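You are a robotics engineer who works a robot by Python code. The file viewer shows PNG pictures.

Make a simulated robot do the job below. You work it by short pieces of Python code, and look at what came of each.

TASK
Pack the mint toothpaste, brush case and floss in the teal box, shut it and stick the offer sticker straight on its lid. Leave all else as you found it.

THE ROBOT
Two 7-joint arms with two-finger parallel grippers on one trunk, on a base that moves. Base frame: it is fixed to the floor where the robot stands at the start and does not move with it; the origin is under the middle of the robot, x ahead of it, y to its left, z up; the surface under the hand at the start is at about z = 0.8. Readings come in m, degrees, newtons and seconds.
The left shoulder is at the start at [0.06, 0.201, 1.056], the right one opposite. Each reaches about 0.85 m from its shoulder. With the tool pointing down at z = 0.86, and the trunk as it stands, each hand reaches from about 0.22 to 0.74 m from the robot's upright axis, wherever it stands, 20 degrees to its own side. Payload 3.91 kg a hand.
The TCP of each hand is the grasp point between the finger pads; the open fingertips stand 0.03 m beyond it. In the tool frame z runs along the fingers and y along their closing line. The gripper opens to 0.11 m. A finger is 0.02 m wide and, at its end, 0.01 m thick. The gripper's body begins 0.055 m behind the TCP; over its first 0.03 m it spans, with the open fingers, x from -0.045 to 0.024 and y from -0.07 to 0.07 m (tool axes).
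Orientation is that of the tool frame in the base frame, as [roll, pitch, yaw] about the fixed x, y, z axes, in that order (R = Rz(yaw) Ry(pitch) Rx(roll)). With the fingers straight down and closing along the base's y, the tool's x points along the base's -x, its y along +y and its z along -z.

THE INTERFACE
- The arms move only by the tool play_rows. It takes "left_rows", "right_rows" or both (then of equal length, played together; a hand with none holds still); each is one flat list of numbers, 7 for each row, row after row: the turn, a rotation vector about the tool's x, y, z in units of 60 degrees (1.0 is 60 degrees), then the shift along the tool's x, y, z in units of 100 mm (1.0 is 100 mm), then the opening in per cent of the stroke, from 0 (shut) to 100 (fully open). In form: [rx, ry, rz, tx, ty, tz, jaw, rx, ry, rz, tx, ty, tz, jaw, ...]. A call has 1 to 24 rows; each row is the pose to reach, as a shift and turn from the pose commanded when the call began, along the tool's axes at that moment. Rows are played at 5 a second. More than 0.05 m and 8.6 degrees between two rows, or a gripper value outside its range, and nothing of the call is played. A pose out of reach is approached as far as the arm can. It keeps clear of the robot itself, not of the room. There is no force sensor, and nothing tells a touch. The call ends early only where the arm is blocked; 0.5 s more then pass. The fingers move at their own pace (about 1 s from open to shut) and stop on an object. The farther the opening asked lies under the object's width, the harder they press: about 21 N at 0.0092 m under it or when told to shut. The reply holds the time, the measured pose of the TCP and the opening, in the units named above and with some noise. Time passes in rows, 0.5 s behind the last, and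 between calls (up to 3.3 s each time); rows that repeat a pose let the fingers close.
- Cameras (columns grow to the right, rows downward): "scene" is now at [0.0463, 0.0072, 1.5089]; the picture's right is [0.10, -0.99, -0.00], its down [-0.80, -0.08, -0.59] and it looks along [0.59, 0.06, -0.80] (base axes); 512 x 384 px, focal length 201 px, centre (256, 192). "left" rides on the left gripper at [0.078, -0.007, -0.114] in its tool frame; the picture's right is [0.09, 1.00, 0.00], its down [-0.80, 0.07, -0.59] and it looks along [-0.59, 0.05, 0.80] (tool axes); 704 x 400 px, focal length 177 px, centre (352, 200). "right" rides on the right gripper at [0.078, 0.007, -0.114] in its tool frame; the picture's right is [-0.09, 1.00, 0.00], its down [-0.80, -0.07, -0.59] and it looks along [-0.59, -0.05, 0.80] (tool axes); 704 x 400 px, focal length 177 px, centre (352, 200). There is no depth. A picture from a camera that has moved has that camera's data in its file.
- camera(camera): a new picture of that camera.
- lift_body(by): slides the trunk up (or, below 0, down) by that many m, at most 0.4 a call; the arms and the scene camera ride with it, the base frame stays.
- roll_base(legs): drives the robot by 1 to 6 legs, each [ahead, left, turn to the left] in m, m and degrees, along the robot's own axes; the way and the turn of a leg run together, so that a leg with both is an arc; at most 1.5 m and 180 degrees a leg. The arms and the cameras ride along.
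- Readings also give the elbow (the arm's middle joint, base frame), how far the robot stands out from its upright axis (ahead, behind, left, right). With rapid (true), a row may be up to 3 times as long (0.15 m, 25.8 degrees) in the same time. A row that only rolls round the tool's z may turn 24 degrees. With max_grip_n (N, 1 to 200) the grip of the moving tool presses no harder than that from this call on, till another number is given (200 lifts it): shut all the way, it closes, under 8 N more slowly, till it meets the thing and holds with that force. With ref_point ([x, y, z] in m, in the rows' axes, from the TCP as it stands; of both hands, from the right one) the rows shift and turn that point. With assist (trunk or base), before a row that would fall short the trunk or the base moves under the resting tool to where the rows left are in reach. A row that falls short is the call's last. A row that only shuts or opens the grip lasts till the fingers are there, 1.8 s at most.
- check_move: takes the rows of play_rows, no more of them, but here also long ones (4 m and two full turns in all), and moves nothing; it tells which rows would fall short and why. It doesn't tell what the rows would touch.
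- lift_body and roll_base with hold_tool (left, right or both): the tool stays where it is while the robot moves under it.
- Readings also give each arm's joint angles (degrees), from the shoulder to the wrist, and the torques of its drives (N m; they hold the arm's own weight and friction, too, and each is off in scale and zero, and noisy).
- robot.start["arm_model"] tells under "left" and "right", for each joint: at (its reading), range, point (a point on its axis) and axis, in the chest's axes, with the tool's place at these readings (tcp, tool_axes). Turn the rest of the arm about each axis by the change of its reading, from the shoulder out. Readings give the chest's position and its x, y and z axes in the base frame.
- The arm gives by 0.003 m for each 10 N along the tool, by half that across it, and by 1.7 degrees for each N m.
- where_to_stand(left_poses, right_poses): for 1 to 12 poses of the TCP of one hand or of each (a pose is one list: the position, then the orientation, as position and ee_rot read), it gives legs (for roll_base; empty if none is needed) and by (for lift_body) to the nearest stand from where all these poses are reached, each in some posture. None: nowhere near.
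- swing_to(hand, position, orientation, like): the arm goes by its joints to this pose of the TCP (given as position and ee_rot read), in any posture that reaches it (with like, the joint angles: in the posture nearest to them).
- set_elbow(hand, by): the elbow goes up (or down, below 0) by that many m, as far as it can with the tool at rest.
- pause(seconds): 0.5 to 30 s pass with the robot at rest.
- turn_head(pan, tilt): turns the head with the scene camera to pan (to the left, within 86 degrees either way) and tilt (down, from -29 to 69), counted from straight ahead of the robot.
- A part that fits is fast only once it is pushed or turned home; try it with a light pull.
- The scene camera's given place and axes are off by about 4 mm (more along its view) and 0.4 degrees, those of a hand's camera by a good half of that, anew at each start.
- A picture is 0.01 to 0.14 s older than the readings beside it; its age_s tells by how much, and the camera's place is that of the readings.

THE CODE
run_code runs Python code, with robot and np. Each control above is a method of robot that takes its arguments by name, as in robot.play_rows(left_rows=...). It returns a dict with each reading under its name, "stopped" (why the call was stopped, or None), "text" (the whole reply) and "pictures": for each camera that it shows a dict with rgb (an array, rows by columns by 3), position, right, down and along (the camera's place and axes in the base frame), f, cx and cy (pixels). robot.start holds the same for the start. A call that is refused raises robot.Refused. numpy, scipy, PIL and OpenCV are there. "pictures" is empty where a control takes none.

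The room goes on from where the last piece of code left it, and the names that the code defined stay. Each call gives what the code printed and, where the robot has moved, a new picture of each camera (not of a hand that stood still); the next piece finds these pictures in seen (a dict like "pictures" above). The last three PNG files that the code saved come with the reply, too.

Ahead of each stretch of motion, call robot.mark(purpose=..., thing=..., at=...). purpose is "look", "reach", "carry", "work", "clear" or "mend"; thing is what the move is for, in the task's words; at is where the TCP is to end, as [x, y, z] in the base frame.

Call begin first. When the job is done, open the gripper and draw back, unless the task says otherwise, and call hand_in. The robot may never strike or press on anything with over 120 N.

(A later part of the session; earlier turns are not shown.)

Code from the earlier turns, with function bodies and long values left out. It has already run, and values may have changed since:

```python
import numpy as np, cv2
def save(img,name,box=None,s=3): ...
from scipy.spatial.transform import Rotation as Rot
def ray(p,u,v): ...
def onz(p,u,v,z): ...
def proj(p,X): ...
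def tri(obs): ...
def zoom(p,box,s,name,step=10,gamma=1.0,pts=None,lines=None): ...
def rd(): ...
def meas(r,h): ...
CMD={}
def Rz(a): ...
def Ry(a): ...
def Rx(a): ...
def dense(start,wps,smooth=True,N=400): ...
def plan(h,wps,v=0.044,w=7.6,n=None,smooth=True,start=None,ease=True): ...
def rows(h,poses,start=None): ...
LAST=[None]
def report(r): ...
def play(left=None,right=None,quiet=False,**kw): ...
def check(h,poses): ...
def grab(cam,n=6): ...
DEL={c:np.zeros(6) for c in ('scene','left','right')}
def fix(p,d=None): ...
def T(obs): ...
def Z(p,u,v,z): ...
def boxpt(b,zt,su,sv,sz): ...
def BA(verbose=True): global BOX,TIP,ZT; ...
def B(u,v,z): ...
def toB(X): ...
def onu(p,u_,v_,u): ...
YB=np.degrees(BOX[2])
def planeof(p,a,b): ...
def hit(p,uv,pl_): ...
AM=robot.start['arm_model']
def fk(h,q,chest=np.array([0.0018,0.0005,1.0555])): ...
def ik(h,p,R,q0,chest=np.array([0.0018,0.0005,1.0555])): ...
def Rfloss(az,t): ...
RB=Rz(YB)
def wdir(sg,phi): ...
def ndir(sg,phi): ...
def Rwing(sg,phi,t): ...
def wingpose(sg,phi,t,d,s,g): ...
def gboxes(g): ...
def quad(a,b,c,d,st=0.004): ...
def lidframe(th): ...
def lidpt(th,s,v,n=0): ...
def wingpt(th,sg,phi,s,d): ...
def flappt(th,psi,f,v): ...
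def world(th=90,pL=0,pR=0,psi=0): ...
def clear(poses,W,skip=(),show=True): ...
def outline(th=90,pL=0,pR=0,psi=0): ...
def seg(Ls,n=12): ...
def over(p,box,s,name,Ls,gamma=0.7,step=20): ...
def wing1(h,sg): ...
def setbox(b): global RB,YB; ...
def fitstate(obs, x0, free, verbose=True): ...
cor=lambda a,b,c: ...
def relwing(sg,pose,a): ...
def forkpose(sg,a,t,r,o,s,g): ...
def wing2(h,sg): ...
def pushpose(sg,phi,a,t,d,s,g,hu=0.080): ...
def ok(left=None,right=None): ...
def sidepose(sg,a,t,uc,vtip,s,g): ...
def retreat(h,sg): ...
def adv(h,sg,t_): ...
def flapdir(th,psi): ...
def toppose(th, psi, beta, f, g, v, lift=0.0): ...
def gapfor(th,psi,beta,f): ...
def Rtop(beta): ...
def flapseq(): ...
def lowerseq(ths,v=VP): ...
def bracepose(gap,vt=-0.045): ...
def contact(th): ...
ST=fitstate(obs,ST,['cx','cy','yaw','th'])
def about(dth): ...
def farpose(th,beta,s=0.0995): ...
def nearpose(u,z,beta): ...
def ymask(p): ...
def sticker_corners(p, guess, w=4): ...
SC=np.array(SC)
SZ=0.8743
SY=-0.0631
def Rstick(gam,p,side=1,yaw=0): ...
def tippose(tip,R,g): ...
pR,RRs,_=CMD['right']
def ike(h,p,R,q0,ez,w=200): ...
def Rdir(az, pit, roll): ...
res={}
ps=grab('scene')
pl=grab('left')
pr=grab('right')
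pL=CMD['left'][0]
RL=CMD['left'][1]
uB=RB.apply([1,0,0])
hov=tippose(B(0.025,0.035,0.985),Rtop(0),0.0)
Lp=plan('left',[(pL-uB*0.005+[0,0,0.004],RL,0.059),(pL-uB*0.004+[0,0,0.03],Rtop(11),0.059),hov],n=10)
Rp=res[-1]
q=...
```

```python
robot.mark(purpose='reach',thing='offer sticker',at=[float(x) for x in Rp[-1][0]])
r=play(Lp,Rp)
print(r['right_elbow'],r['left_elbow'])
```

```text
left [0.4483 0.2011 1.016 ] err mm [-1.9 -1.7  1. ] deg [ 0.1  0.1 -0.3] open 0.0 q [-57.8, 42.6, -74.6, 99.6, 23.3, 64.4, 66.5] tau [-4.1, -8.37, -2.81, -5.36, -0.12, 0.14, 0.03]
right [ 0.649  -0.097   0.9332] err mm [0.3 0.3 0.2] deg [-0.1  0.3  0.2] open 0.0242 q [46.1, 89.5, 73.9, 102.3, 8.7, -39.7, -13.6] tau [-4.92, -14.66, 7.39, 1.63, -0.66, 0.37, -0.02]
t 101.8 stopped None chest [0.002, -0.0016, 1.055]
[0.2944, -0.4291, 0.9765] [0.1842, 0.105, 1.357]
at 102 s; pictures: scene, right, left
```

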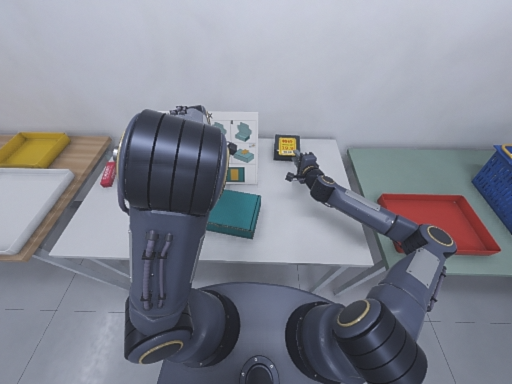

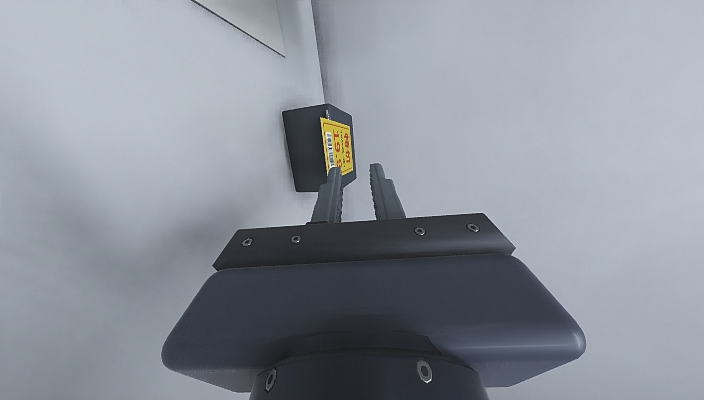

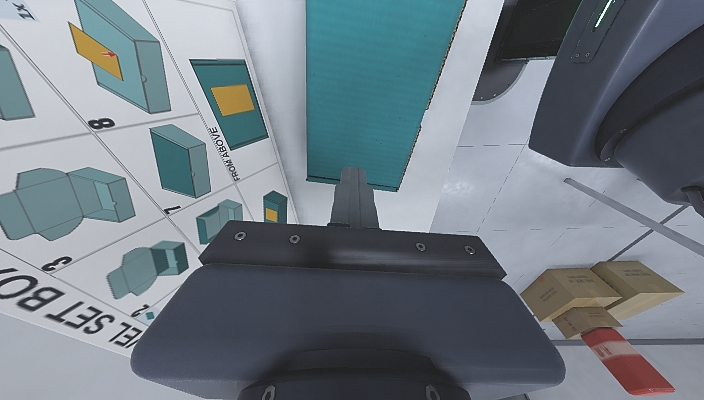

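```python
ps=grab('scene');pl=grab('left');pr=grab('right')
P1=dict(s=ps,l=pl,r=pr)
qr=fix(pr)
zoom(qr,(270,90,410,210),8,'a.png',step=10,pts=list(SC))
zoom(fix(pl),(280,0,500,210),5,'b.png',step=20)
zoom(fix(ps),(195,175,275,250),12,'c.png',step=10)
print([np.round(proj(qr,X),1) for X in SC])
```

```text
[array([320.2, 116. ]), array([328.4, 181.3]), array([353.3, 169.6]), array([349.5, 125.6])]
at 102 s; pictures: a.png, b.png, c.png
```

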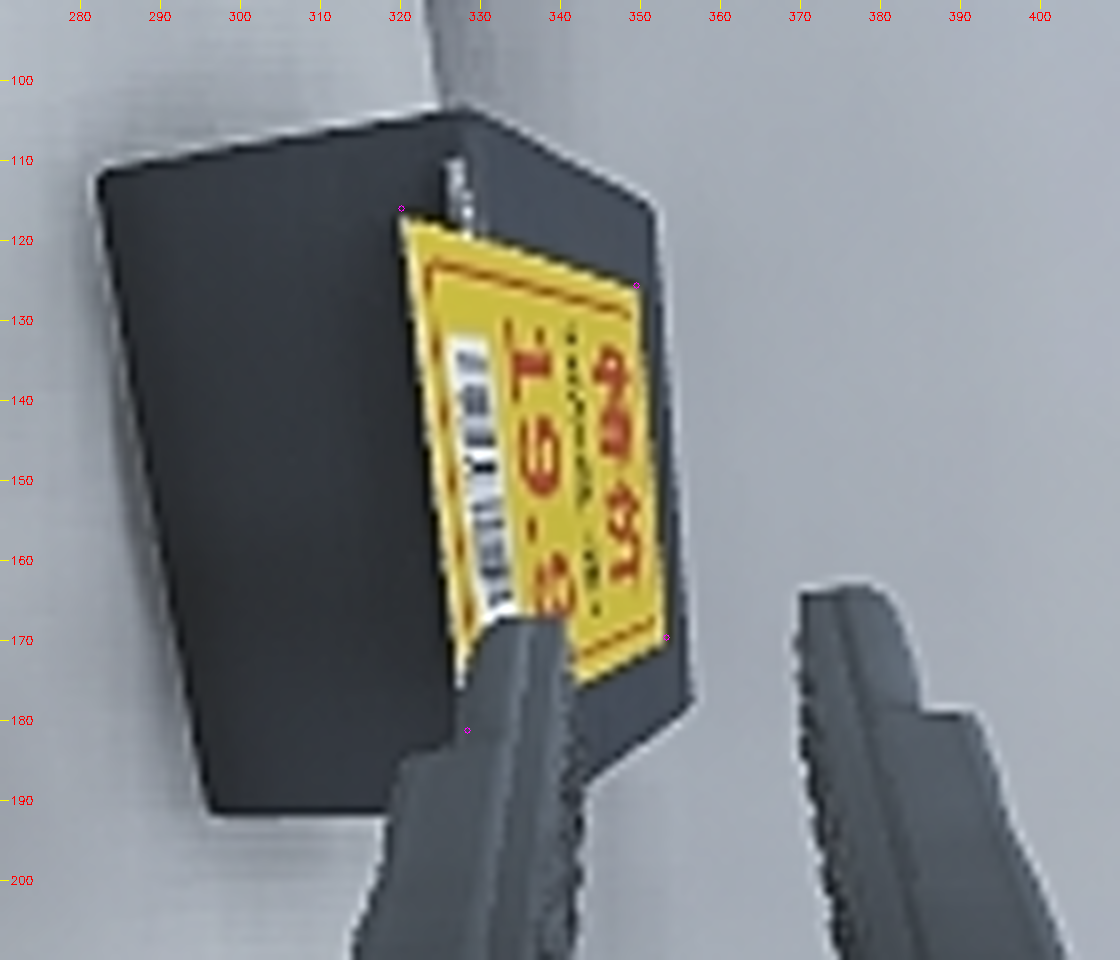

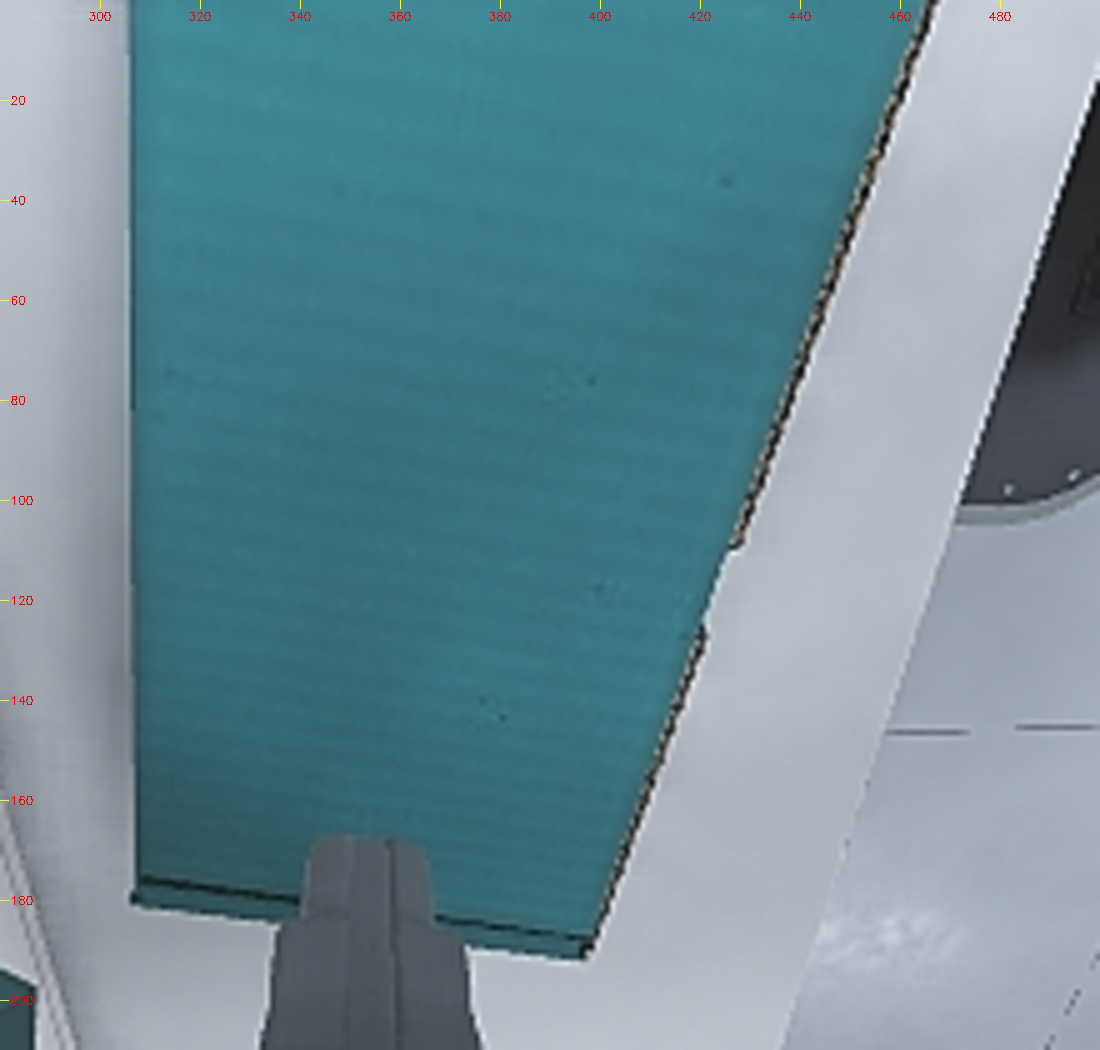

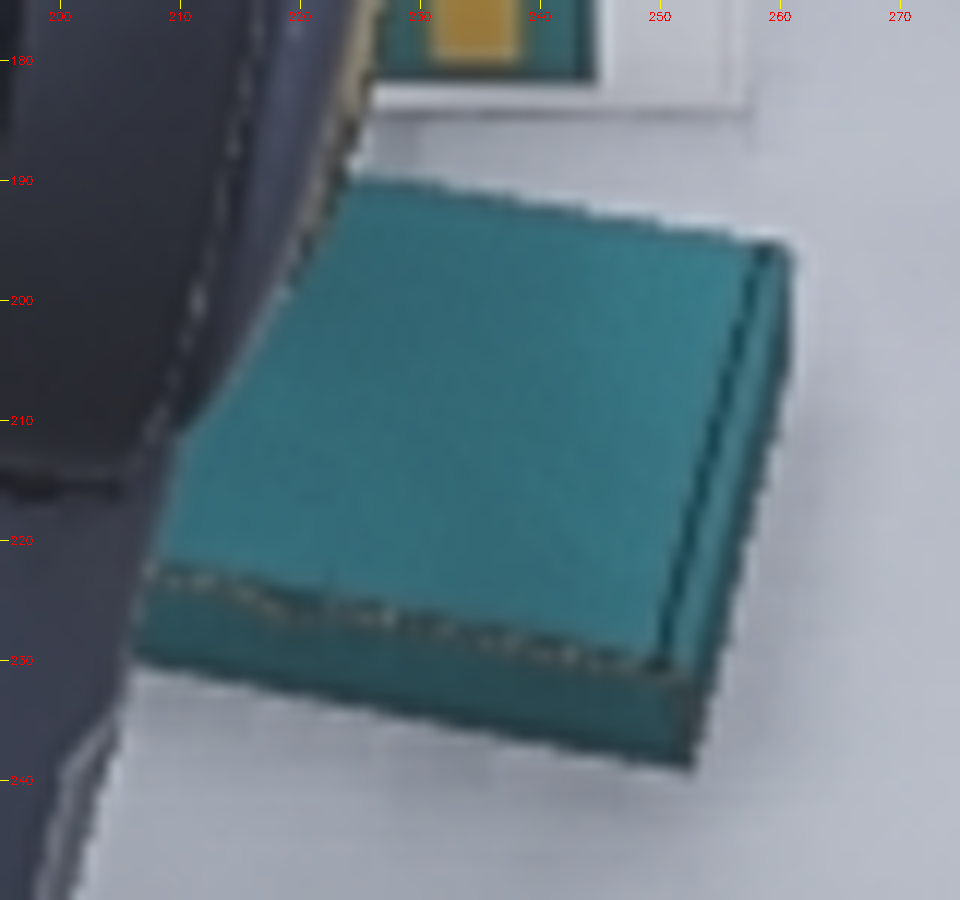

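```python
ql=fix(pl);qs=fix(ps)
zt=0.8755
pts=dict(back0=(306,1),back1=(306.4,100),back2=(306.8,175),BL=(306.3,181),FL=(397.5,192),front0=(467.5,0.5),frontN0=(428.3,109.3),frontN1=(421.3,125.3),lidF0=(464,0.5),lidF1=(424,115),lidF2=(396.8,187.4),lidBL=(307.2,175.2))
for k,(u,v) in pts.items(): X=Z(ql,u,v,zt);print(k,np.round(X,4),np.round(toB(X),4))
for k,(u,v) in dict(BR=(260.6,195.5),FR=(252.8,231.8),back=(226,189.8),notch=(220.3,226.3),front=(209,223.5),lidBR=(258,195.3),lidFR=(249.7,229.6)).items(): X=Z(qs,u,v,zt);print('s',k,np.round(X,4),np.round(toB(X),4))
# sticker corners in the right camera
obs=[(320.2,117.0),None,(353.2,170.3),(349.8,126.3)]
for o,X in zip(obs,SC):
    if o: print(np.round(X,4),np.round(Z(qr,o[0],o[1],X[2]),4))
```

```text
back0 [0.4985 0.0732 0.8755] [ 0.0805 -0.0917  0.8755]
back1 [0.508  0.1556 0.8755] [ 0.0854 -0.0089  0.8755]
back2 [0.5197 0.2592 0.8755] [0.0913 0.0953 0.8755]
BL [0.5218 0.2702 0.8755] [0.0928 0.1063 0.8755]
FL [0.3717 0.2862 0.8755] [-0.058   0.114   0.8755]
front0 [0.3464 0.0678 0.8755] [-0.071  -0.1055  0.8755]
frontN0 [0.3565 0.1607 0.8755] [-0.0662 -0.0122  0.8755]
frontN1 [0.3602 0.1799 0.8755] [-0.0636  0.0071  0.8755]
lidF0 [0.3497 0.0679 0.8755] [-0.0678 -0.1052  0.8755]
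lidF1 [0.3601 0.1674 0.8755] [-0.063  -0.0053  0.8755]
lidF2 [0.3746 0.2772 0.8755] [-0.0546  0.1051  0.8755]
lidBL [0.5191 0.2596 0.8755] [0.0907 0.0956 0.8755]
s BR [0.4829 0.0408 0.8755] [ 0.0667 -0.1249  0.8755]
s FR [0.3317 0.0558 0.8755] [-0.0851 -0.1183  0.8755]
s back [0.4994 0.1778 0.8755] [0.0756 0.0128 0.8755]
s notch [0.3429 0.17   0.8755] [-0.0802 -0.0037  0.8755]
s front [0.3503 0.2116 0.8755] [-0.0752  0.0382  0.8755]
s lidBR [0.4831 0.0508 0.8755] [ 0.0663 -0.1149  0.8755]
s lidFR [0.3389 0.0672 0.8755] [-0.0785 -0.1066  0.8755]
[ 0.7258 -0.0249  0.8738] [ 0.7183 -0.0273  0.8738]
[ 0.8393 -0.1012  0.875 ] [ 0.8273 -0.101   0.875 ]
[ 0.84   -0.0247  0.8746] [ 0.8304 -0.0267  0.8746]
at 102 s; pictures: none, as the robot has not moved
```

```python
for k,(u,v) in pts.items(): X=Z(pl,u,v,zt);print(k,np.round(X,4),np.round(toB(X),4))
spts=dict(BR=(260.6,195.5),FR=(252.8,231.8),back=(226,189.8),notch=(220.3,226.3),front=(209,223.5),lidBR=(258,195.3),lidFR=(249.7,229.6))
for k,(u,v) in spts.items(): X=Z(ps,u,v,zt);print('s',k,np.round(X,4),np.round(toB(X),4))
for o,X in zip(obs,SC):
    if o: print(np.round(X,4),np.round(Z(pr,o[0],o[1],X[2]),4))
print(DEL)
```

```text
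back0 [0.4969 0.0724 0.8755] [ 0.0789 -0.0925  0.8755]
back1 [0.5067 0.1564 0.8755] [ 0.084  -0.0082  0.8755]
back2 [0.5189 0.2619 0.8755] [0.0903 0.0979 0.8755]
BL [0.521  0.273  0.8755] [0.0918 0.1091 0.8755]
FL [0.3681 0.29   0.8755] [-0.0618  0.1175  0.8755]
front0 [0.3417 0.0672 0.8755] [-0.0758 -0.1064  0.8755]
frontN0 [0.3522 0.162  0.8755] [-0.0706 -0.0112  0.8755]
frontN1 [0.356  0.1815 0.8755] [-0.0678  0.0086  0.8755]
lidF0 [0.345  0.0673 0.8755] [-0.0724 -0.1061  0.8755]
lidF1 [0.3558 0.1688 0.8755] [-0.0673 -0.0042  0.8755]
lidF2 [0.371  0.2808 0.8755] [-0.0584  0.1085  0.8755]
lidBL [0.5183 0.2623 0.8755] [0.0897 0.0982 0.8755]
s BR [0.4904 0.0378 0.8755] [ 0.0744 -0.1275  0.8755]
s FR [0.3377 0.0519 0.8755] [-0.0788 -0.1219  0.8755]
s back [0.5056 0.1753 0.8755] [0.0819 0.0107 0.8755]
s notch [0.348  0.1663 0.8755] [-0.0749 -0.0071  0.8755]
s front [0.3551 0.2079 0.8755] [-0.0702  0.0348  0.8755]
s lidBR [0.4904 0.0478 0.8755] [ 0.0739 -0.1175  0.8755]
s lidFR [0.3449 0.0634 0.8755] [-0.0723 -0.1101  0.8755]
[ 0.7258 -0.0249  0.8738] [ 0.7256 -0.026   0.8738]
[ 0.8393 -0.1012  0.875 ] [ 0.8384 -0.1024  0.875 ]
[ 0.84   -0.0247  0.8746] [ 0.8412 -0.0259  0.8746]
{'scene': array([-0.0013,  0.    , -0.0003, -0.0074, -0.0029,  0.0091]), 'left': array([-0.0019, -0.0033,  0.0036, -0.0006, -0.0003, -0.0033]), 'right': array([-0.0027,  0.0018, -0.0004,  0.0051, -0.0017,  0.0011])}
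at 102 s; pictures: none, as the robot has not moved
```

```python
setbox([0.4295,0.1625,np.radians(-6.7)]);print(BOX,YB)
SY=-0.0637
Rg=Rstick(20,6,-1)
tipg=np.array([0.7412,SY,0.8743])
gr=tippose(tipg,Rg,0.02)
pre=tippose(tipg-Rg.apply([0,0,0.03])+[0,0,0.0],Rg,0.024)
A=plan('right',[pre,gr],v=0.025)
lift=tippose(tipg+[0.02,0,0.07],Rstick(20,0,-1),0)
lift2=tippose(tipg+[-0.04,0,0.12],Rstick(20,5,-1),0)
mid=tippose([0.50,0.02,0.99],Rstick(20,10,-1,-4),0)
pl_=tippose(B(-0.041,-0.018,0.93),Rstick(20,15,-1,YB),0)
pl2=tippose(B(-0.041,-0.018,0.886),Rstick(20,15,-1,YB),0)
A2=plan('right',[lift,lift2,mid,pl_,pl2],start=gr)
for ez in (None,1.15):
    q=np.array(LAST[0]['right_joint angles'])
    if ez:
        q,e=ike('right',CMD['right'][0],CMD['right'][1],q,ez);print('raised',np.round(q),e)
    for p,R,g in A+A2:
        q,e=ik('right',p,R,q);P=fk('right',q)[2];print(np.round(p,3),np.round(q),round(e,2),'elbow',np.round(P[3],3),'wrist',np.round(P[5],3))
print(len(A),len(A2)); ok(None,A+A2[:24-len(A)])
```

```text
[ 0.4295  0.1625 -0.1169  0.0775  0.1195  0.0718] -6.7
[ 0.652 -0.096  0.922] [ 47.  92.  74. 101.   5. -38. -13.] 0.0 elbow [ 0.292 -0.427  0.958] wrist [ 0.464 -0.166  0.965]
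[ 0.66  -0.093  0.902] [ 47.  97.  74.  98.  -2. -36. -13.] 0.0 elbow [ 0.289 -0.416  0.931] wrist [ 0.471 -0.163  0.938]
[ 0.673 -0.088  0.886] [ 47. 103.  75.  93. -10. -32. -12.] 0.0 elbow [ 0.287 -0.401  0.905] wrist [ 0.483 -0.159  0.913]
[ 0.692 -0.082  0.879] [ 45. 106.  77.  87. -15. -29. -12.] 0.0 elbow [ 0.292 -0.383  0.89 ] wrist [ 0.501 -0.152  0.899]
[ 0.706 -0.077  0.877] [ 42. 106.  78.  84. -15. -27. -11.] 0.0 elbow [ 0.3   -0.373  0.892] wrist [ 0.515 -0.147  0.898]
[ 0.713 -0.074  0.877] [ 41. 106.  78.  82. -15. -27. -11.] 0.0 elbow [ 0.305 -0.368  0.893] wrist [ 0.522 -0.144  0.897]
[ 0.724 -0.074  0.897] [ 39. 105.  80.  80. -15. -26. -11.] 0.0 elbow [ 0.313 -0.365  0.903] wrist [ 0.532 -0.144  0.912]
[ 0.733 -0.074  0.938] [ 38. 103.  82.  80. -15. -26. -11.] 0.0 elbow [ 0.321 -0.365  0.917] wrist [ 0.54  -0.144  0.94 ]
[ 0.716 -0.074  0.974] [ 38.  96.  80.  87.  -5. -31. -12.] 0.0 elbow [ 0.326 -0.384  0.954] wrist [ 0.523 -0.144  0.982]
[ 0.68  -0.074  0.996] [ 40.  90.  79.  96.   2. -38. -13.] 0.0 elbow [ 0.319 -0.404  0.979] wrist [ 0.488 -0.144  1.011]
[ 0.639 -0.07   0.997] [ 42.  90.  79. 106.   3. -46. -13.] 0.0 elbow [ 0.31  -0.415  0.979] wrist [ 0.446 -0.137  1.016]
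[ 0.599 -0.057  0.997] [ 43.  91.  78. 114.   2. -55. -13.] 0.0 elbow [ 0.308 -0.415  0.974] wrist [ 0.406 -0.122  1.019]
[ 0.56  -0.04   0.996] [ 41.  92.  77. 120.   1. -64. -12.] 0.0 elbow [ 0.314 -0.406  0.969] wrist [ 0.367 -0.103  1.022]
[ 0.523 -0.021  0.996] [ 38.  94.  76. 126.   0. -74. -11.] 0.0 elbow [ 0.327 -0.387  0.963] wrist [ 0.33  -0.081  1.025]
[0.488 0.001 0.995] [ 33.  97.  75. 130.  -1. -85. -11.] 0.0 elbow [ 0.343 -0.357  0.958] wrist [ 0.294 -0.057  1.027]
[0.454 0.026 0.993] [ 25. 100.  74. 132.  -3. -96. -10.] 0.0 elbow [ 0.361 -0.315  0.952] wrist [ 0.26  -0.03   1.029]
[0.425 0.056 0.988] [  17.  104.   73.  132.   -5. -105.   -9.] 0.0 elbow [ 0.374 -0.264  0.947] wrist [0.231 0.002 1.026]
[0.399 0.087 0.978] [   9.  108.   72.  129.   -7. -112.   -7.] 0.0 elbow [ 0.378 -0.213  0.941] wrist [0.206 0.035 1.02 ]
[0.375 0.119 0.965] [   4.  117.   73.  126.  -14. -114.  -11.] 3.23 elbow [ 0.361 -0.17   0.904] wrist [0.184 0.065 1.008]
[0.358 0.142 0.937] [   1.  117.   68.  122.  -13. -114.   -3.] 9.68 elbow [ 0.362 -0.152  0.911] wrist [0.172 0.085 0.984]
[0.358 0.142 0.908] [   1.  117.   63.  120.  -13. -114.    2.] 5.93 elbow [ 0.362 -0.153  0.91 ] wrist [0.17  0.089 0.957]
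[0.358 0.142 0.893] [   1.  117.   60.  119.  -13. -114.    5.] 4.12 elbow [ 0.362 -0.152  0.911] wrist [0.169 0.09  0.943]
raised [ 29.  63.  41. 102.  -9. -40.  41.] 0.0002984559395969225
[ 0.652 -0.096  0.922] [ 30.  66.  41. 101. -12. -41.  41.] 0.0 elbow [ 0.329 -0.391  1.134] wrist [ 0.464 -0.166  0.965]
[ 0.66  -0.093  0.902] [ 30.  71.  40.  98. -18. -42.  42.] 0.0 elbow [ 0.337 -0.389  1.107] wrist [ 0.471 -0.163  0.938]
[ 0.673 -0.088  0.886] [ 30.  75.  40.  93. -24. -43.  43.] 0.0 elbow [ 0.344 -0.383  1.08 ] wrist [ 0.483 -0.159  0.913]
[ 0.692 -0.082  0.879] [ 28.  79.  41.  87. -27. -42.  45.] 0.0 elbow [ 0.352 -0.371  1.063] wrist [ 0.501 -0.152  0.899]
[ 0.706 -0.077  0.877] [ 27.  80.  41.  84. -27. -41.  45.] 0.0 elbow [ 0.357 -0.362  1.059] wrist [ 0.515 -0.147  0.898]
[ 0.713 -0.074  0.877] [ 26.  81.  41.  82. -28. -40.  45.] 0.0 elbow [ 0.36  -0.358  1.057] wrist [ 0.522 -0.144  0.897]
[ 0.724 -0.074  0.897] [ 25.  80.  42.  80. -28. -39.  46.] 0.0 elbow [ 0.361 -0.355  1.065] wrist [ 0.532 -0.144  0.912]
[ 0.733 -0.074  0.938] [ 25.  77.  43.  80. -28. -39.  46.] 0.0 elbow [ 0.36  -0.355  1.082] wrist [ 0.54  -0.144  0.94 ]
[ 0.716 -0.074  0.974] [ 24.  70.  43.  87. -20. -39.  43.] 0.0 elbow [ 0.35  -0.362  1.123] wrist [ 0.523 -0.144  0.982]
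[ 0.68  -0.074  0.996] [ 24.  63.  43.  96. -12. -42.  41.] 0.0 elbow [ 0.333 -0.371  1.16 ] wrist [ 0.488 -0.144  1.011]
[ 0.639 -0.07   0.997] [ 25.  59.  43. 106.  -8. -48.  40.] 0.0 elbow [ 0.323 -0.375  1.177] wrist [ 0.446 -0.137  1.016]
[ 0.599 -0.057  0.997] [ 24.  57.  43. 114.  -3. -55.  38.] 0.0 elbow [ 0.321 -0.371  1.188] wrist [ 0.406 -0.122  1.019]
[ 0.56  -0.04   0.996] [ 21.  57.  43. 120.   1. -63.  37.] 0.0 elbow [ 0.324 -0.36   1.195] wrist [ 0.367 -0.103  1.022]
[ 0.523 -0.021  0.996] [ 17.  58.  44. 126.   6. -72.  36.] 0.0 elbow [ 0.333 -0.342  1.196] wrist [ 0.33  -0.081  1.025]
[0.488 0.001 0.995] [ 12.  60.  45. 130.  11. -81.  35.] 0.0 elbow [ 0.347 -0.315  1.194] wrist [ 0.294 -0.057  1.027]
[0.454 0.026 0.993] [  5.  64.  47. 132.  16. -90.  35.] 0.0 elbow [ 0.362 -0.278  1.187] wrist [ 0.26  -0.03   1.029]
[0.425 0.056 0.988] [ -2.  69.  48. 132.  20. -99.  35.] 0.0 elbow [ 0.375 -0.232  1.175] wrist [0.231 0.002 1.026]
[0.399 0.087 0.978] [  -9.   75.   49.  129.   24. -105.   36.] 0.0 elbow [ 0.382 -0.182  1.158] wrist [0.206 0.035 1.02 ]
[0.375 0.119 0.965] [ -16.   81.   50.  125.   26. -111.   37.] 0.0 elbow [ 0.381 -0.134  1.14 ] wrist [0.182 0.068 1.009]
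[0.358 0.142 0.937] [ -20.   87.   49.  121.   26. -113.   40.] 0.0 elbow [ 0.377 -0.097  1.114] wrist [0.165 0.094 0.987]
[0.358 0.142 0.908] [ -20.   90.   45.  119.   23. -113.   42.] 0.0 elbow [ 0.377 -0.089  1.095] wrist [0.165 0.094 0.958]
[0.358 0.142 0.893] [ -20.   92.   43.  119.   21. -113.   43.] 0.0 elbow [ 0.377 -0.086  1.085] wrist [0.165 0.094 0.943]
6 16
every row is in reach
at 102 s; pictures: scene
```

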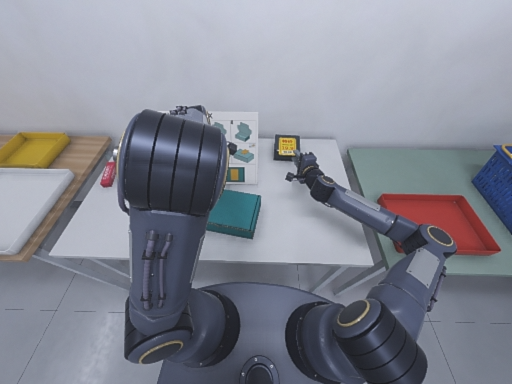

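```python
zoom(qr,(310,98,345,128),28,'a.png',step=5,gamma=0.7)
for z in (0.868,0.871,0.874): print(z,np.round(Z(pr,325.7,110.2,z),4),np.round(Z(pr,327.8,110.2,z),4),np.round(Z(pr,328.5,103.5,z),4))
print('front bottom',np.round(Z(pr,282.2,112,0.8),4),np.round(Z(pr,296.3,191.8,0.8),4))
for gam in (25,32,40):
    Rg=Rstick(gam,9,-1)
    tipg=np.array([0.7400,SY,0.8752])
    gr=tippose(tipg,Rg,0.02)
    pre=tippose(tipg-Rg.apply([0,0,0.03]),Rg,0.024)
    A=plan('right',[pre,gr],v=0.025)
    W=[tippose(tipg+[0.05,0,0.085],Rstick(gam,32,-1),0),tippose(tipg+[0.02,0,0.13],Rstick(gam,28,-1),0),tippose([0.50,0.02,0.99],Rstick(gam,20,-1,-4),0),tippose(B(-0.041,-0.018,0.93),Rstick(gam,15,-1,YB),0),tippose(B(-0.041,-0.018,0.886),Rstick(gam,15,-1,YB),0)]
    A2=plan('right',W,start=gr)
    q=np.array(LAST[0]['right_joint angles']);print('gam',gam,len(A),len(A2))
    for i,(p,R,g) in enumerate(A+A2):
        q,e=ik('right',p,R,q);P=fk('right',q)[2]
        if i%3==2 or i==len(A+A2)-1: print(np.round(p,3),np.round(q),round(e,2),'elbow',np.round(P[3],3),'wrist',np.round(P[5],3))
    ok(None,A[1::2]+A2)
```

```text
0.868 [ 0.7576 -0.0128  0.868 ] [ 0.7648 -0.0116  0.868 ] [ 0.7699 -0.0025  0.868 ]
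0.871 [ 0.7505 -0.0144  0.871 ] [ 0.7575 -0.0132  0.871 ] [ 0.7624 -0.0044  0.871 ]
0.874 [ 0.7435 -0.0159  0.874 ] [ 0.7502 -0.0148  0.874 ] [ 0.755  -0.0062  0.874 ]
front bottom [ 0.76   -0.0056  0.8   ] [ 0.7604 -0.1229  0.8   ]
gam 25 6 18
[ 0.676 -0.092  0.889] [ 47.  99.  74.  92.  -3. -27. -14.] 0.0 elbow [ 0.289 -0.412  0.924] wrist [ 0.491 -0.175  0.922]
[ 0.713 -0.076  0.879] [ 41. 102.  76.  81.  -5. -21. -14.] 0.0 elbow [ 0.309 -0.383  0.917] wrist [ 0.53  -0.163  0.908]
[ 0.766 -0.076  0.953] [14. 66. 34. 67. 50. -5. -2.] 0.01 elbow [ 0.359 -0.318  1.161] wrist [ 0.601 -0.163  1.038]
[ 0.692 -0.072  1.017] [ 17.  51.  37.  88.  36. -14.  17.] 0.0 elbow [ 0.313 -0.345  1.228] wrist [ 0.525 -0.156  1.1  ]
[ 0.57  -0.036  1.01 ] [ 24.  50.  50. 116.  23. -41.  29.] 0.0 elbow [ 0.296 -0.373  1.227] wrist [ 0.395 -0.115  1.083]
[0.457 0.021 0.996] [ 11.  56.  51. 133.  23. -74.  36.] 0.0 elbow [ 0.336 -0.314  1.216] wrist [ 0.276 -0.052  1.058]
[0.376 0.115 0.965] [ -14.   75.   48.  129.   27. -102.   41.] 0.0 elbow [ 0.376 -0.155  1.167] wrist [0.19  0.047 1.018]
[0.359 0.14  0.893] [ -21.   88.   39.  122.   20. -108.   47.] 0.0 elbow [ 0.376 -0.091  1.108] wrist [0.171 0.075 0.941]
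every row is in reach
gam 32 6 18
[ 0.678 -0.096  0.889] [ 48.  97.  73.  89.   1. -18. -15.] 0.0 elbow [ 0.286 -0.421  0.934] wrist [ 0.502 -0.196  0.921]
[ 0.715 -0.08   0.879] [ 42.  99.  74.  78.   0.  -9. -16.] 0.0 elbow [ 0.308 -0.392  0.93 ] wrist [ 0.543 -0.188  0.906]
[ 0.767 -0.08   0.953] [16. 67. 33. 63. 30.  6. 16.] 0.0 elbow [ 0.359 -0.325  1.152] wrist [ 0.613 -0.188  1.032]
[ 0.694 -0.075  1.016] [21. 53. 40. 85. 27. -4. 23.] 0.0 elbow [ 0.312 -0.361  1.214] wrist [ 0.537 -0.181  1.094]
[ 0.571 -0.039  1.009] [ 30.  52.  54. 114.  17. -32.  28.] 0.0 elbow [ 0.289 -0.398  1.207] wrist [ 0.407 -0.141  1.077]
[0.458 0.018 0.996] [ 20.  58.  55. 134.  15. -65.  33.] 0.0 elbow [ 0.328 -0.353  1.194] wrist [ 0.287 -0.078  1.053]
[0.378 0.112 0.965] [ -6.  76.  50. 132.  17. -96.  36.] 0.0 elbow [ 0.387 -0.194  1.143] wrist [0.201 0.021 1.014]
[0.36  0.136 0.893] [ -13.   90.   39.  125.    8. -104.   41.] 0.0 elbow [ 0.39  -0.131  1.084] wrist [0.181 0.048 0.938]
every row is in reach
gam 40 6 18
[ 0.68  -0.102  0.888] [ 48.  94.  71.  86.   5.  -6. -16.] 0.0 elbow [ 0.286 -0.429  0.95 ] wrist [ 0.516 -0.221  0.918]
[ 0.717 -0.083  0.879] [ 41.  96.  71.  72.   5.   4. -16.] 0.0 elbow [ 0.314 -0.398  0.949] wrist [ 0.562 -0.215  0.903]
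[ 0.77  -0.083  0.952] [20. 71. 40. 57. 18. 18. 22.] 0.0 elbow [ 0.361 -0.339  1.122] wrist [ 0.63  -0.215  1.023]
[ 0.696 -0.078  1.015] [26. 57. 45. 81. 18.  6. 26.] 0.0 elbow [ 0.315 -0.381  1.187] wrist [ 0.553 -0.208  1.085]
[ 0.573 -0.042  1.008] [ 37.  56.  59. 112.  12. -20.  26.] 0.0 elbow [ 0.283 -0.425  1.177] wrist [ 0.423 -0.168  1.07 ]
[0.46  0.015 0.995] [ 30.  61.  60. 133.   8. -53.  28.] 0.0 elbow [ 0.316 -0.397  1.157] wrist [ 0.303 -0.106  1.047]
[0.38  0.108 0.964] [  5.  80.  53. 134.   6. -87.  28.] 0.0 elbow [ 0.392 -0.248  1.103] wrist [ 0.217 -0.008  1.009]
[0.362 0.133 0.892] [ -1.  92.  41. 128.  -6. -95.  32.] 0.0 elbow [ 0.398 -0.19   1.045] wrist [0.196 0.02  0.933]
every row is in reach
at 102 s; pictures: scene, a.png
```

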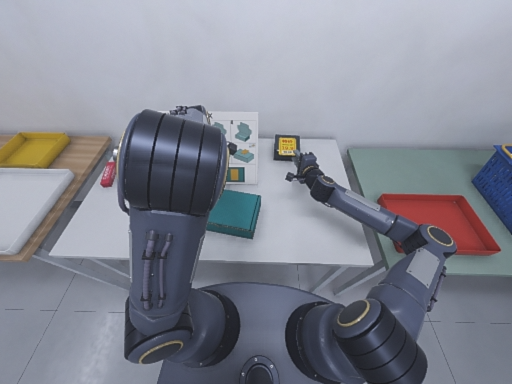

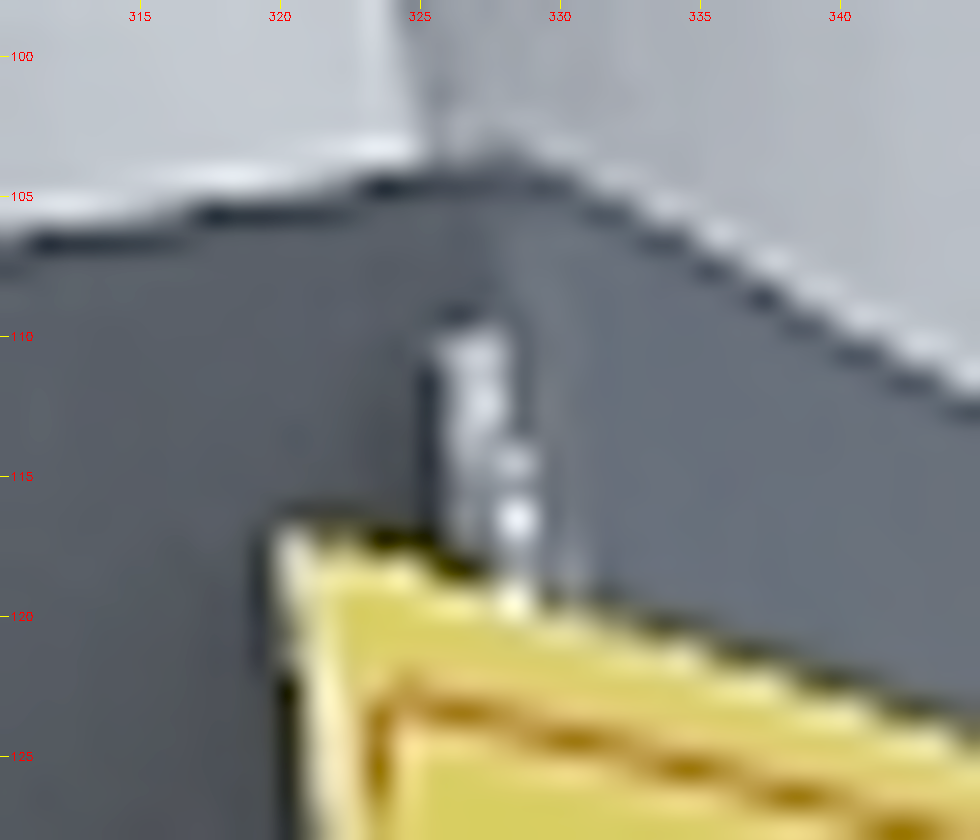

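```python
GAM=27
Rg=Rstick(GAM,9,-1)
tipg=np.array([0.7410,-0.0625,0.8752])
gr=tippose(tipg,Rg,0.02)
pre=tippose(tipg-Rg.apply([0,0,0.028]),Rg,0.0205)
A=plan('right',[pre,gr],v=0.022)
for p,R,g in A: print(np.round(p+R.apply([0,0,0.03]),4),round(g,4))
robot.mark(purpose='reach',thing='offer sticker',at=[float(x) for x in gr[0]])
r=play(None,A);print(r['right_elbow'])
pr=grab('right');qr=fix(pr)
zoom(qr,(270,40,430,230),6,'a.png',step=10,pts=list(SC))
```

```text
[ 0.6805 -0.0863  0.916 ] 0.0244
[ 0.6906 -0.0839  0.8989] 0.0231
[ 0.7043 -0.0795  0.8848] 0.0217
[ 0.7221 -0.073   0.8776] 0.0204
[ 0.7347 -0.0662  0.8755] 0.0201
[ 0.741  -0.0625  0.8752] 0.02
left [0.4482 0.2011 1.0161] err mm [-2.  -1.7  1.1] deg [ 0.1  0.1 -0.3] open 0.0 q [-57.9, 42.5, -74.6, 99.6, 23.3, 64.4, 66.6] tau [-3.77, -7.93, -2.7, -5.29, -0.11, 0.13, 0.01]
right [ 0.7141 -0.0758  0.8786] err mm [-0.5  0.3 -0.8] deg [-0.   0.1  0.2] open 0.0201 q [41.4, 100.4, 74.9, 80.8, -4.5, -17.7, -13.0] tau [-5.7, -15.87, 6.82, 3.2, -0.21, 0.24, 0.05]
t 103.4 stopped None chest [0.0021, -0.0015, 1.0549]
[0.3098, -0.3875, 0.9232]
at 103 s; pictures: scene, right, a.png
```

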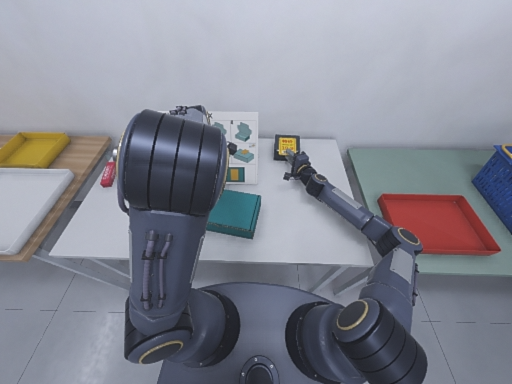

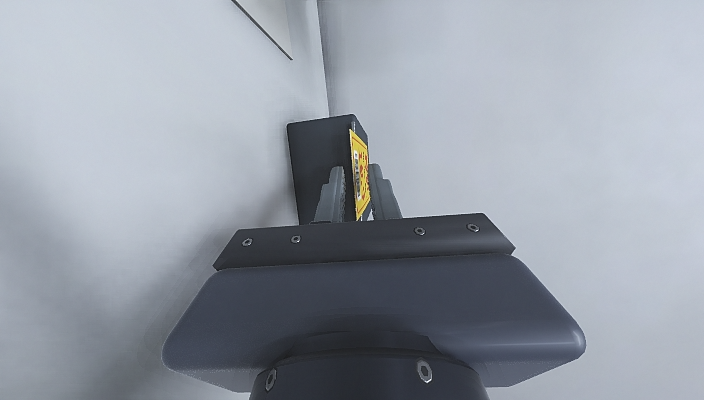

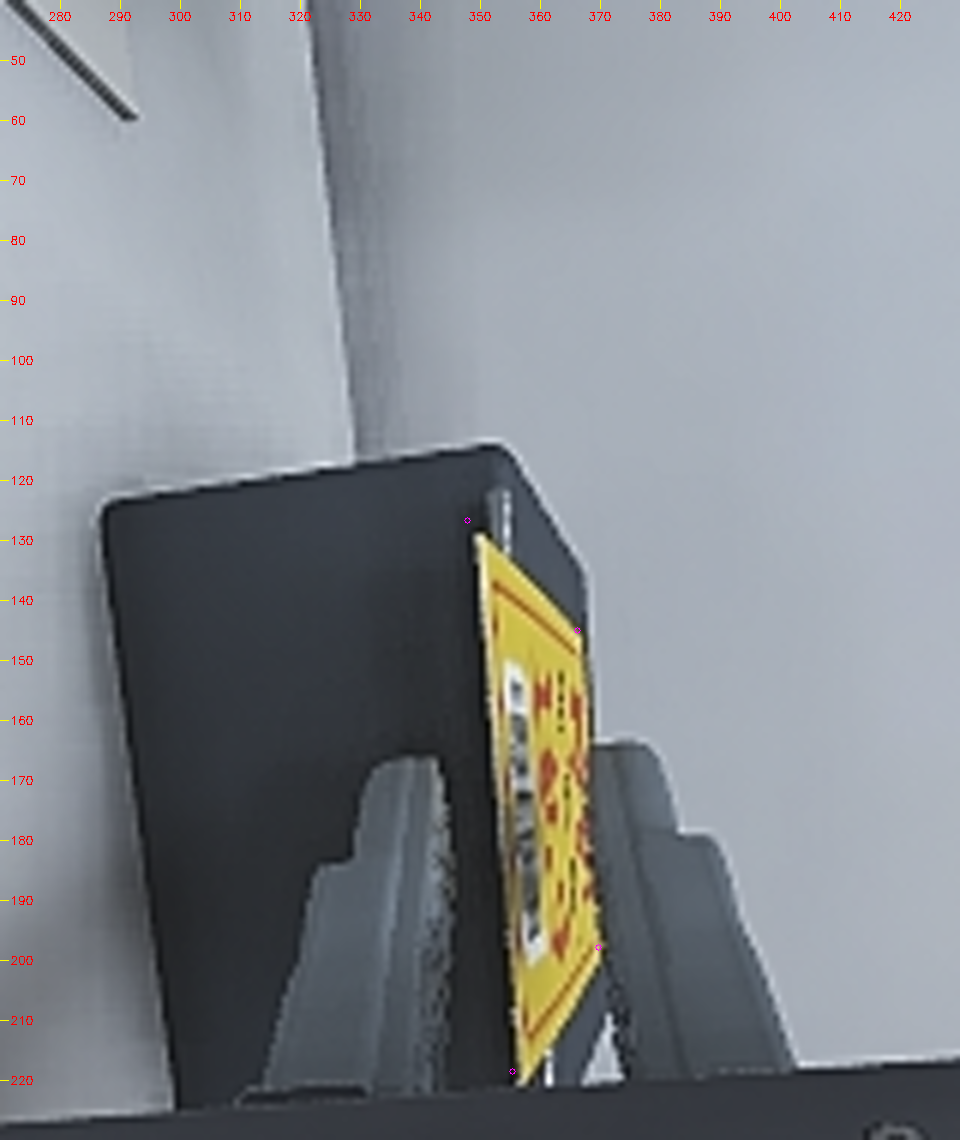

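```python
P2=dict(r=pr)
print('corner',T([(P1['r'],320.2,117.0),(pr,349.6,128.6)]))
print('bar',T([(P1['r'],325.7,110.2),(pr,351.4,121.6)]),T([(P1['r'],328.2,110.0),(pr,355,121.3)]))
print('farL',T([(P1['r'],349.8,126.3),(pr,366.8,146)]),'farR',T([(P1['r'],353.2,170.3),(pr,370.3,199)]))
p,R=meas(LAST[0],'right');print('tip',p+R.apply([0,0,0.03]),[np.round(p+R.apply([s*0.01,0,0.03]),4) for s in (-1,1)])
```

```text
corner (array([ 0.721 , -0.0272,  0.876 ]), [[0.1, 0.4], [-0.1, -0.5]])
bar (array([ 0.7453, -0.0158,  0.8733]), [[0.1, 0.3], [-0.1, -0.3]]) (array([ 0.7454, -0.016 ,  0.8766]), [[0.1, 0.2], [-0.1, -0.3]])
farL (array([ 0.8371, -0.0265,  0.8758]), [[0.0, 0.1], [-0.0, -0.1]]) farR (array([ 0.8332, -0.1019,  0.8765]), [[-0.0, 0.1], [0.0, -0.1]])
tip [ 0.7405 -0.0621  0.8744] [array([ 0.745 , -0.071 ,  0.8737]), array([ 0.7359, -0.0532,  0.8751])]
at 103 s; pictures: none, as the robot has not moved
```

```python
robot.mark(purpose='reach',thing='offer sticker',at=[float(x) for x in gr[0]])
r=play(None,[[gr[0],Rg,0.0]],quiet=True);print(r['right_opening'],r['time'])
pr=grab('right');P3=dict(r=pr)
zoom(fix(pr),(290,90,410,230),7,'a.png',step=10)
if r['right_opening']<0.003:
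    Pk=[tippose(tipg+[dx,0,h],Rstick(GAM,pp,-1),0) for dx,h,pp in ((0.0008,0.005,12),(0.0035,0.0115,15),(0.009,0.021,18),(0.016,0.033,21),(0.023,0.045,24))]
    robot.mark(purpose='work',thing='offer sticker',at=[float(x) for x in Pk[-1][0]])
    r=play(None,Pk);print(r['right_elbow'])
    pr=grab('right');ps=grab('scene');pl=grab('left')
    zoom(fix(pr),(250,80,430,240),6,'b.png',step=10)
    zoom(fix(ps),(260,120,330,190),12,'c.png',step=10)
```

```text
0.0004 104.4
left [0.4483 0.2012 1.0162] err mm [-1.9 -1.6  1.2] deg [ 0.   0.1 -0.3] open 0.0 q [-58.0, 42.4, -74.8, 99.5, 23.2, 64.6, 66.6] tau [-3.36, -7.41, -2.66, -5.31, -0.1, 0.14, -0.02]
right [ 0.7424 -0.0753  0.9307] err mm [ 2.8  0.8 -0.4] deg [-0.  -0.1  0.1] open 0.0003 q [26.7, 74.1, 53.8, 75.0, 36.5, -13.4, -9.9] tau [-7.26, -18.75, 7.07, -1.48, -0.14, 0.47, 0.05]
t 105.8 stopped None chest [0.0024, -0.0014, 1.0549]
[0.3539, -0.3727, 1.0928]
at 106 s; pictures: scene, right, a.png, b.png, c.png
```

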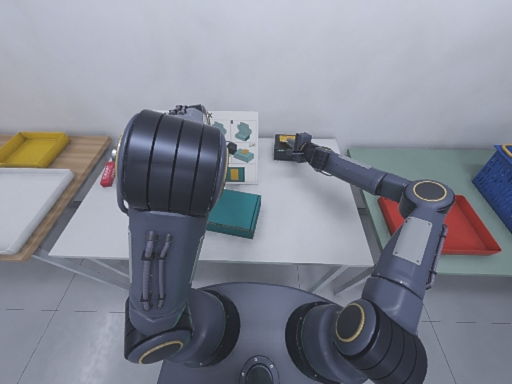

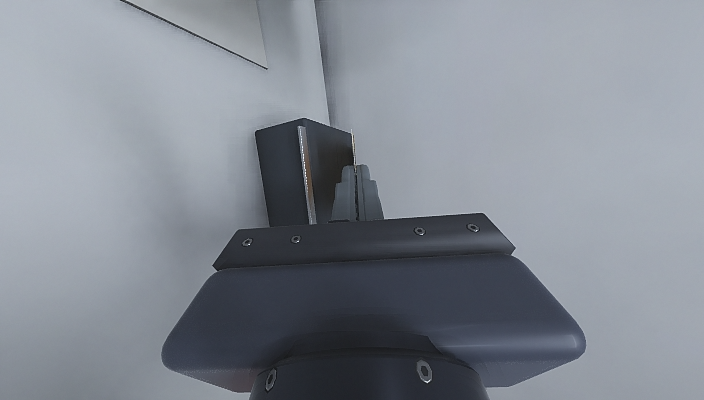

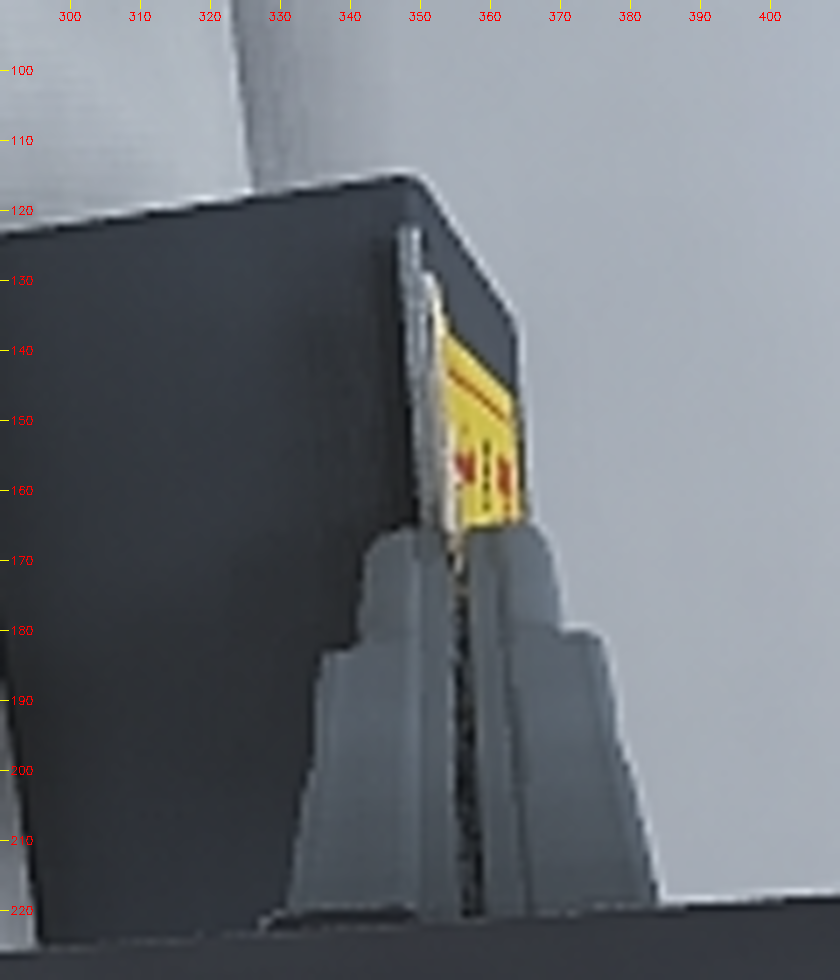

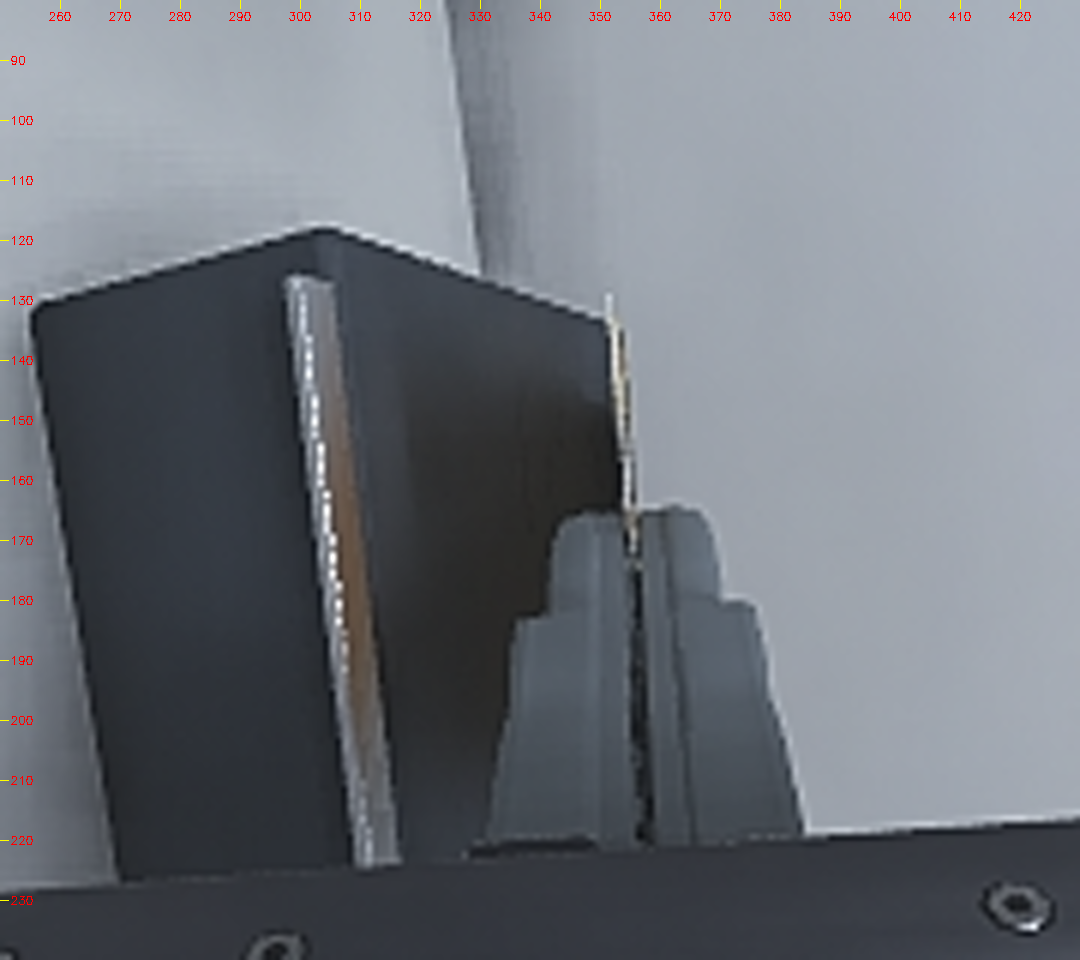

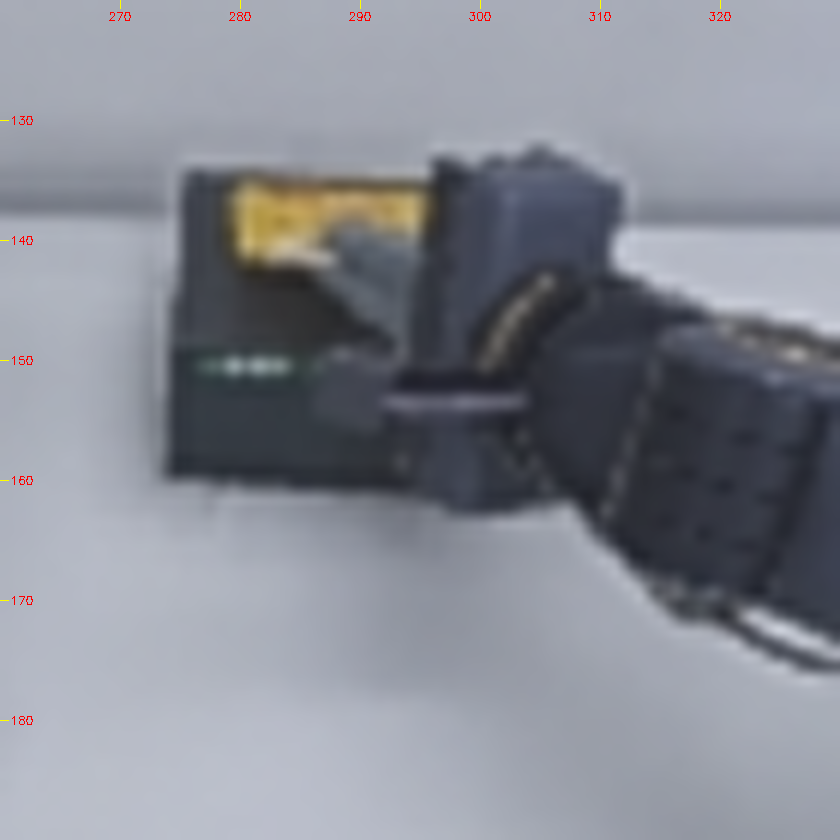

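```python
P4=dict(r=pr,s=ps)
p,R=meas(LAST[0],'right');tip=p+R.apply([0,0,0.03]);print('tip',tip)
qr=fix(pr)
zoom(qr,(335,120,375,185),16,'a.png',step=5,gamma=0.7)
# rigid prediction
def stick_pts(tip,pit,yaw=0,droop=0):
    out=[]
    for a,b in ((-0.016,0.037),(-0.016,-0.0396),(0.098,-0.0396),(0.098,0.037)):
        out.append(tip+(Rz(yaw)*Ry(pit)).apply([a,b,-droop*(max(a,0)/0.098)**2]))
    return np.array(out)
for d in (0,0.004,0.008):
    X=stick_pts(tip,24,0,d);print(d,np.round(X,4).tolist());print('  r',[np.round(proj(qr,x),1).tolist() for x in X]);print('  s',[np.round(proj(fix(ps),x),1).tolist() for x in X])
zoom(fix(ps),(270,128,305,162),28,'b.png',step=5,gamma=0.8,pts=list(stick_pts(tip,24)))
```

```text
tip [ 0.7668 -0.0616  0.9198]
0 [[0.7522, -0.0246, 0.9264], [0.7522, -0.1012, 0.9264], [0.8563, -0.1012, 0.88], [0.8563, -0.0246, 0.88]]
  r [[352.6, 127.3], [359.6, 220.0], [359.6, 199.5], [355.7, 146.9]]
  s [[279.8, 140.8], [297.5, 141.8], [295.4, 135.1], [279.6, 134.3]]
0.004 [[0.7522, -0.0246, 0.9264], [0.7522, -0.1012, 0.9264], [0.8547, -0.1012, 0.8763], [0.8547, -0.0246, 0.8763]]
  r [[352.6, 127.3], [359.6, 220.0], [357.0, 199.7], [352.9, 147.1]]
  s [[279.8, 140.8], [297.5, 141.8], [295.3, 136.0], [279.5, 135.1]]
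0.008 [[0.7522, -0.0246, 0.9264], [0.7522, -0.1012, 0.9264], [0.8531, -0.1012, 0.8727], [0.8531, -0.0246, 0.8727]]
  r [[352.6, 127.3], [359.6, 220.0], [354.3, 199.9], [350.2, 147.4]]
  s [[279.8, 140.8], [297.5, 141.8], [295.2, 136.8], [279.4, 136.0]]
at 106 s; pictures: a.png, b.png
```

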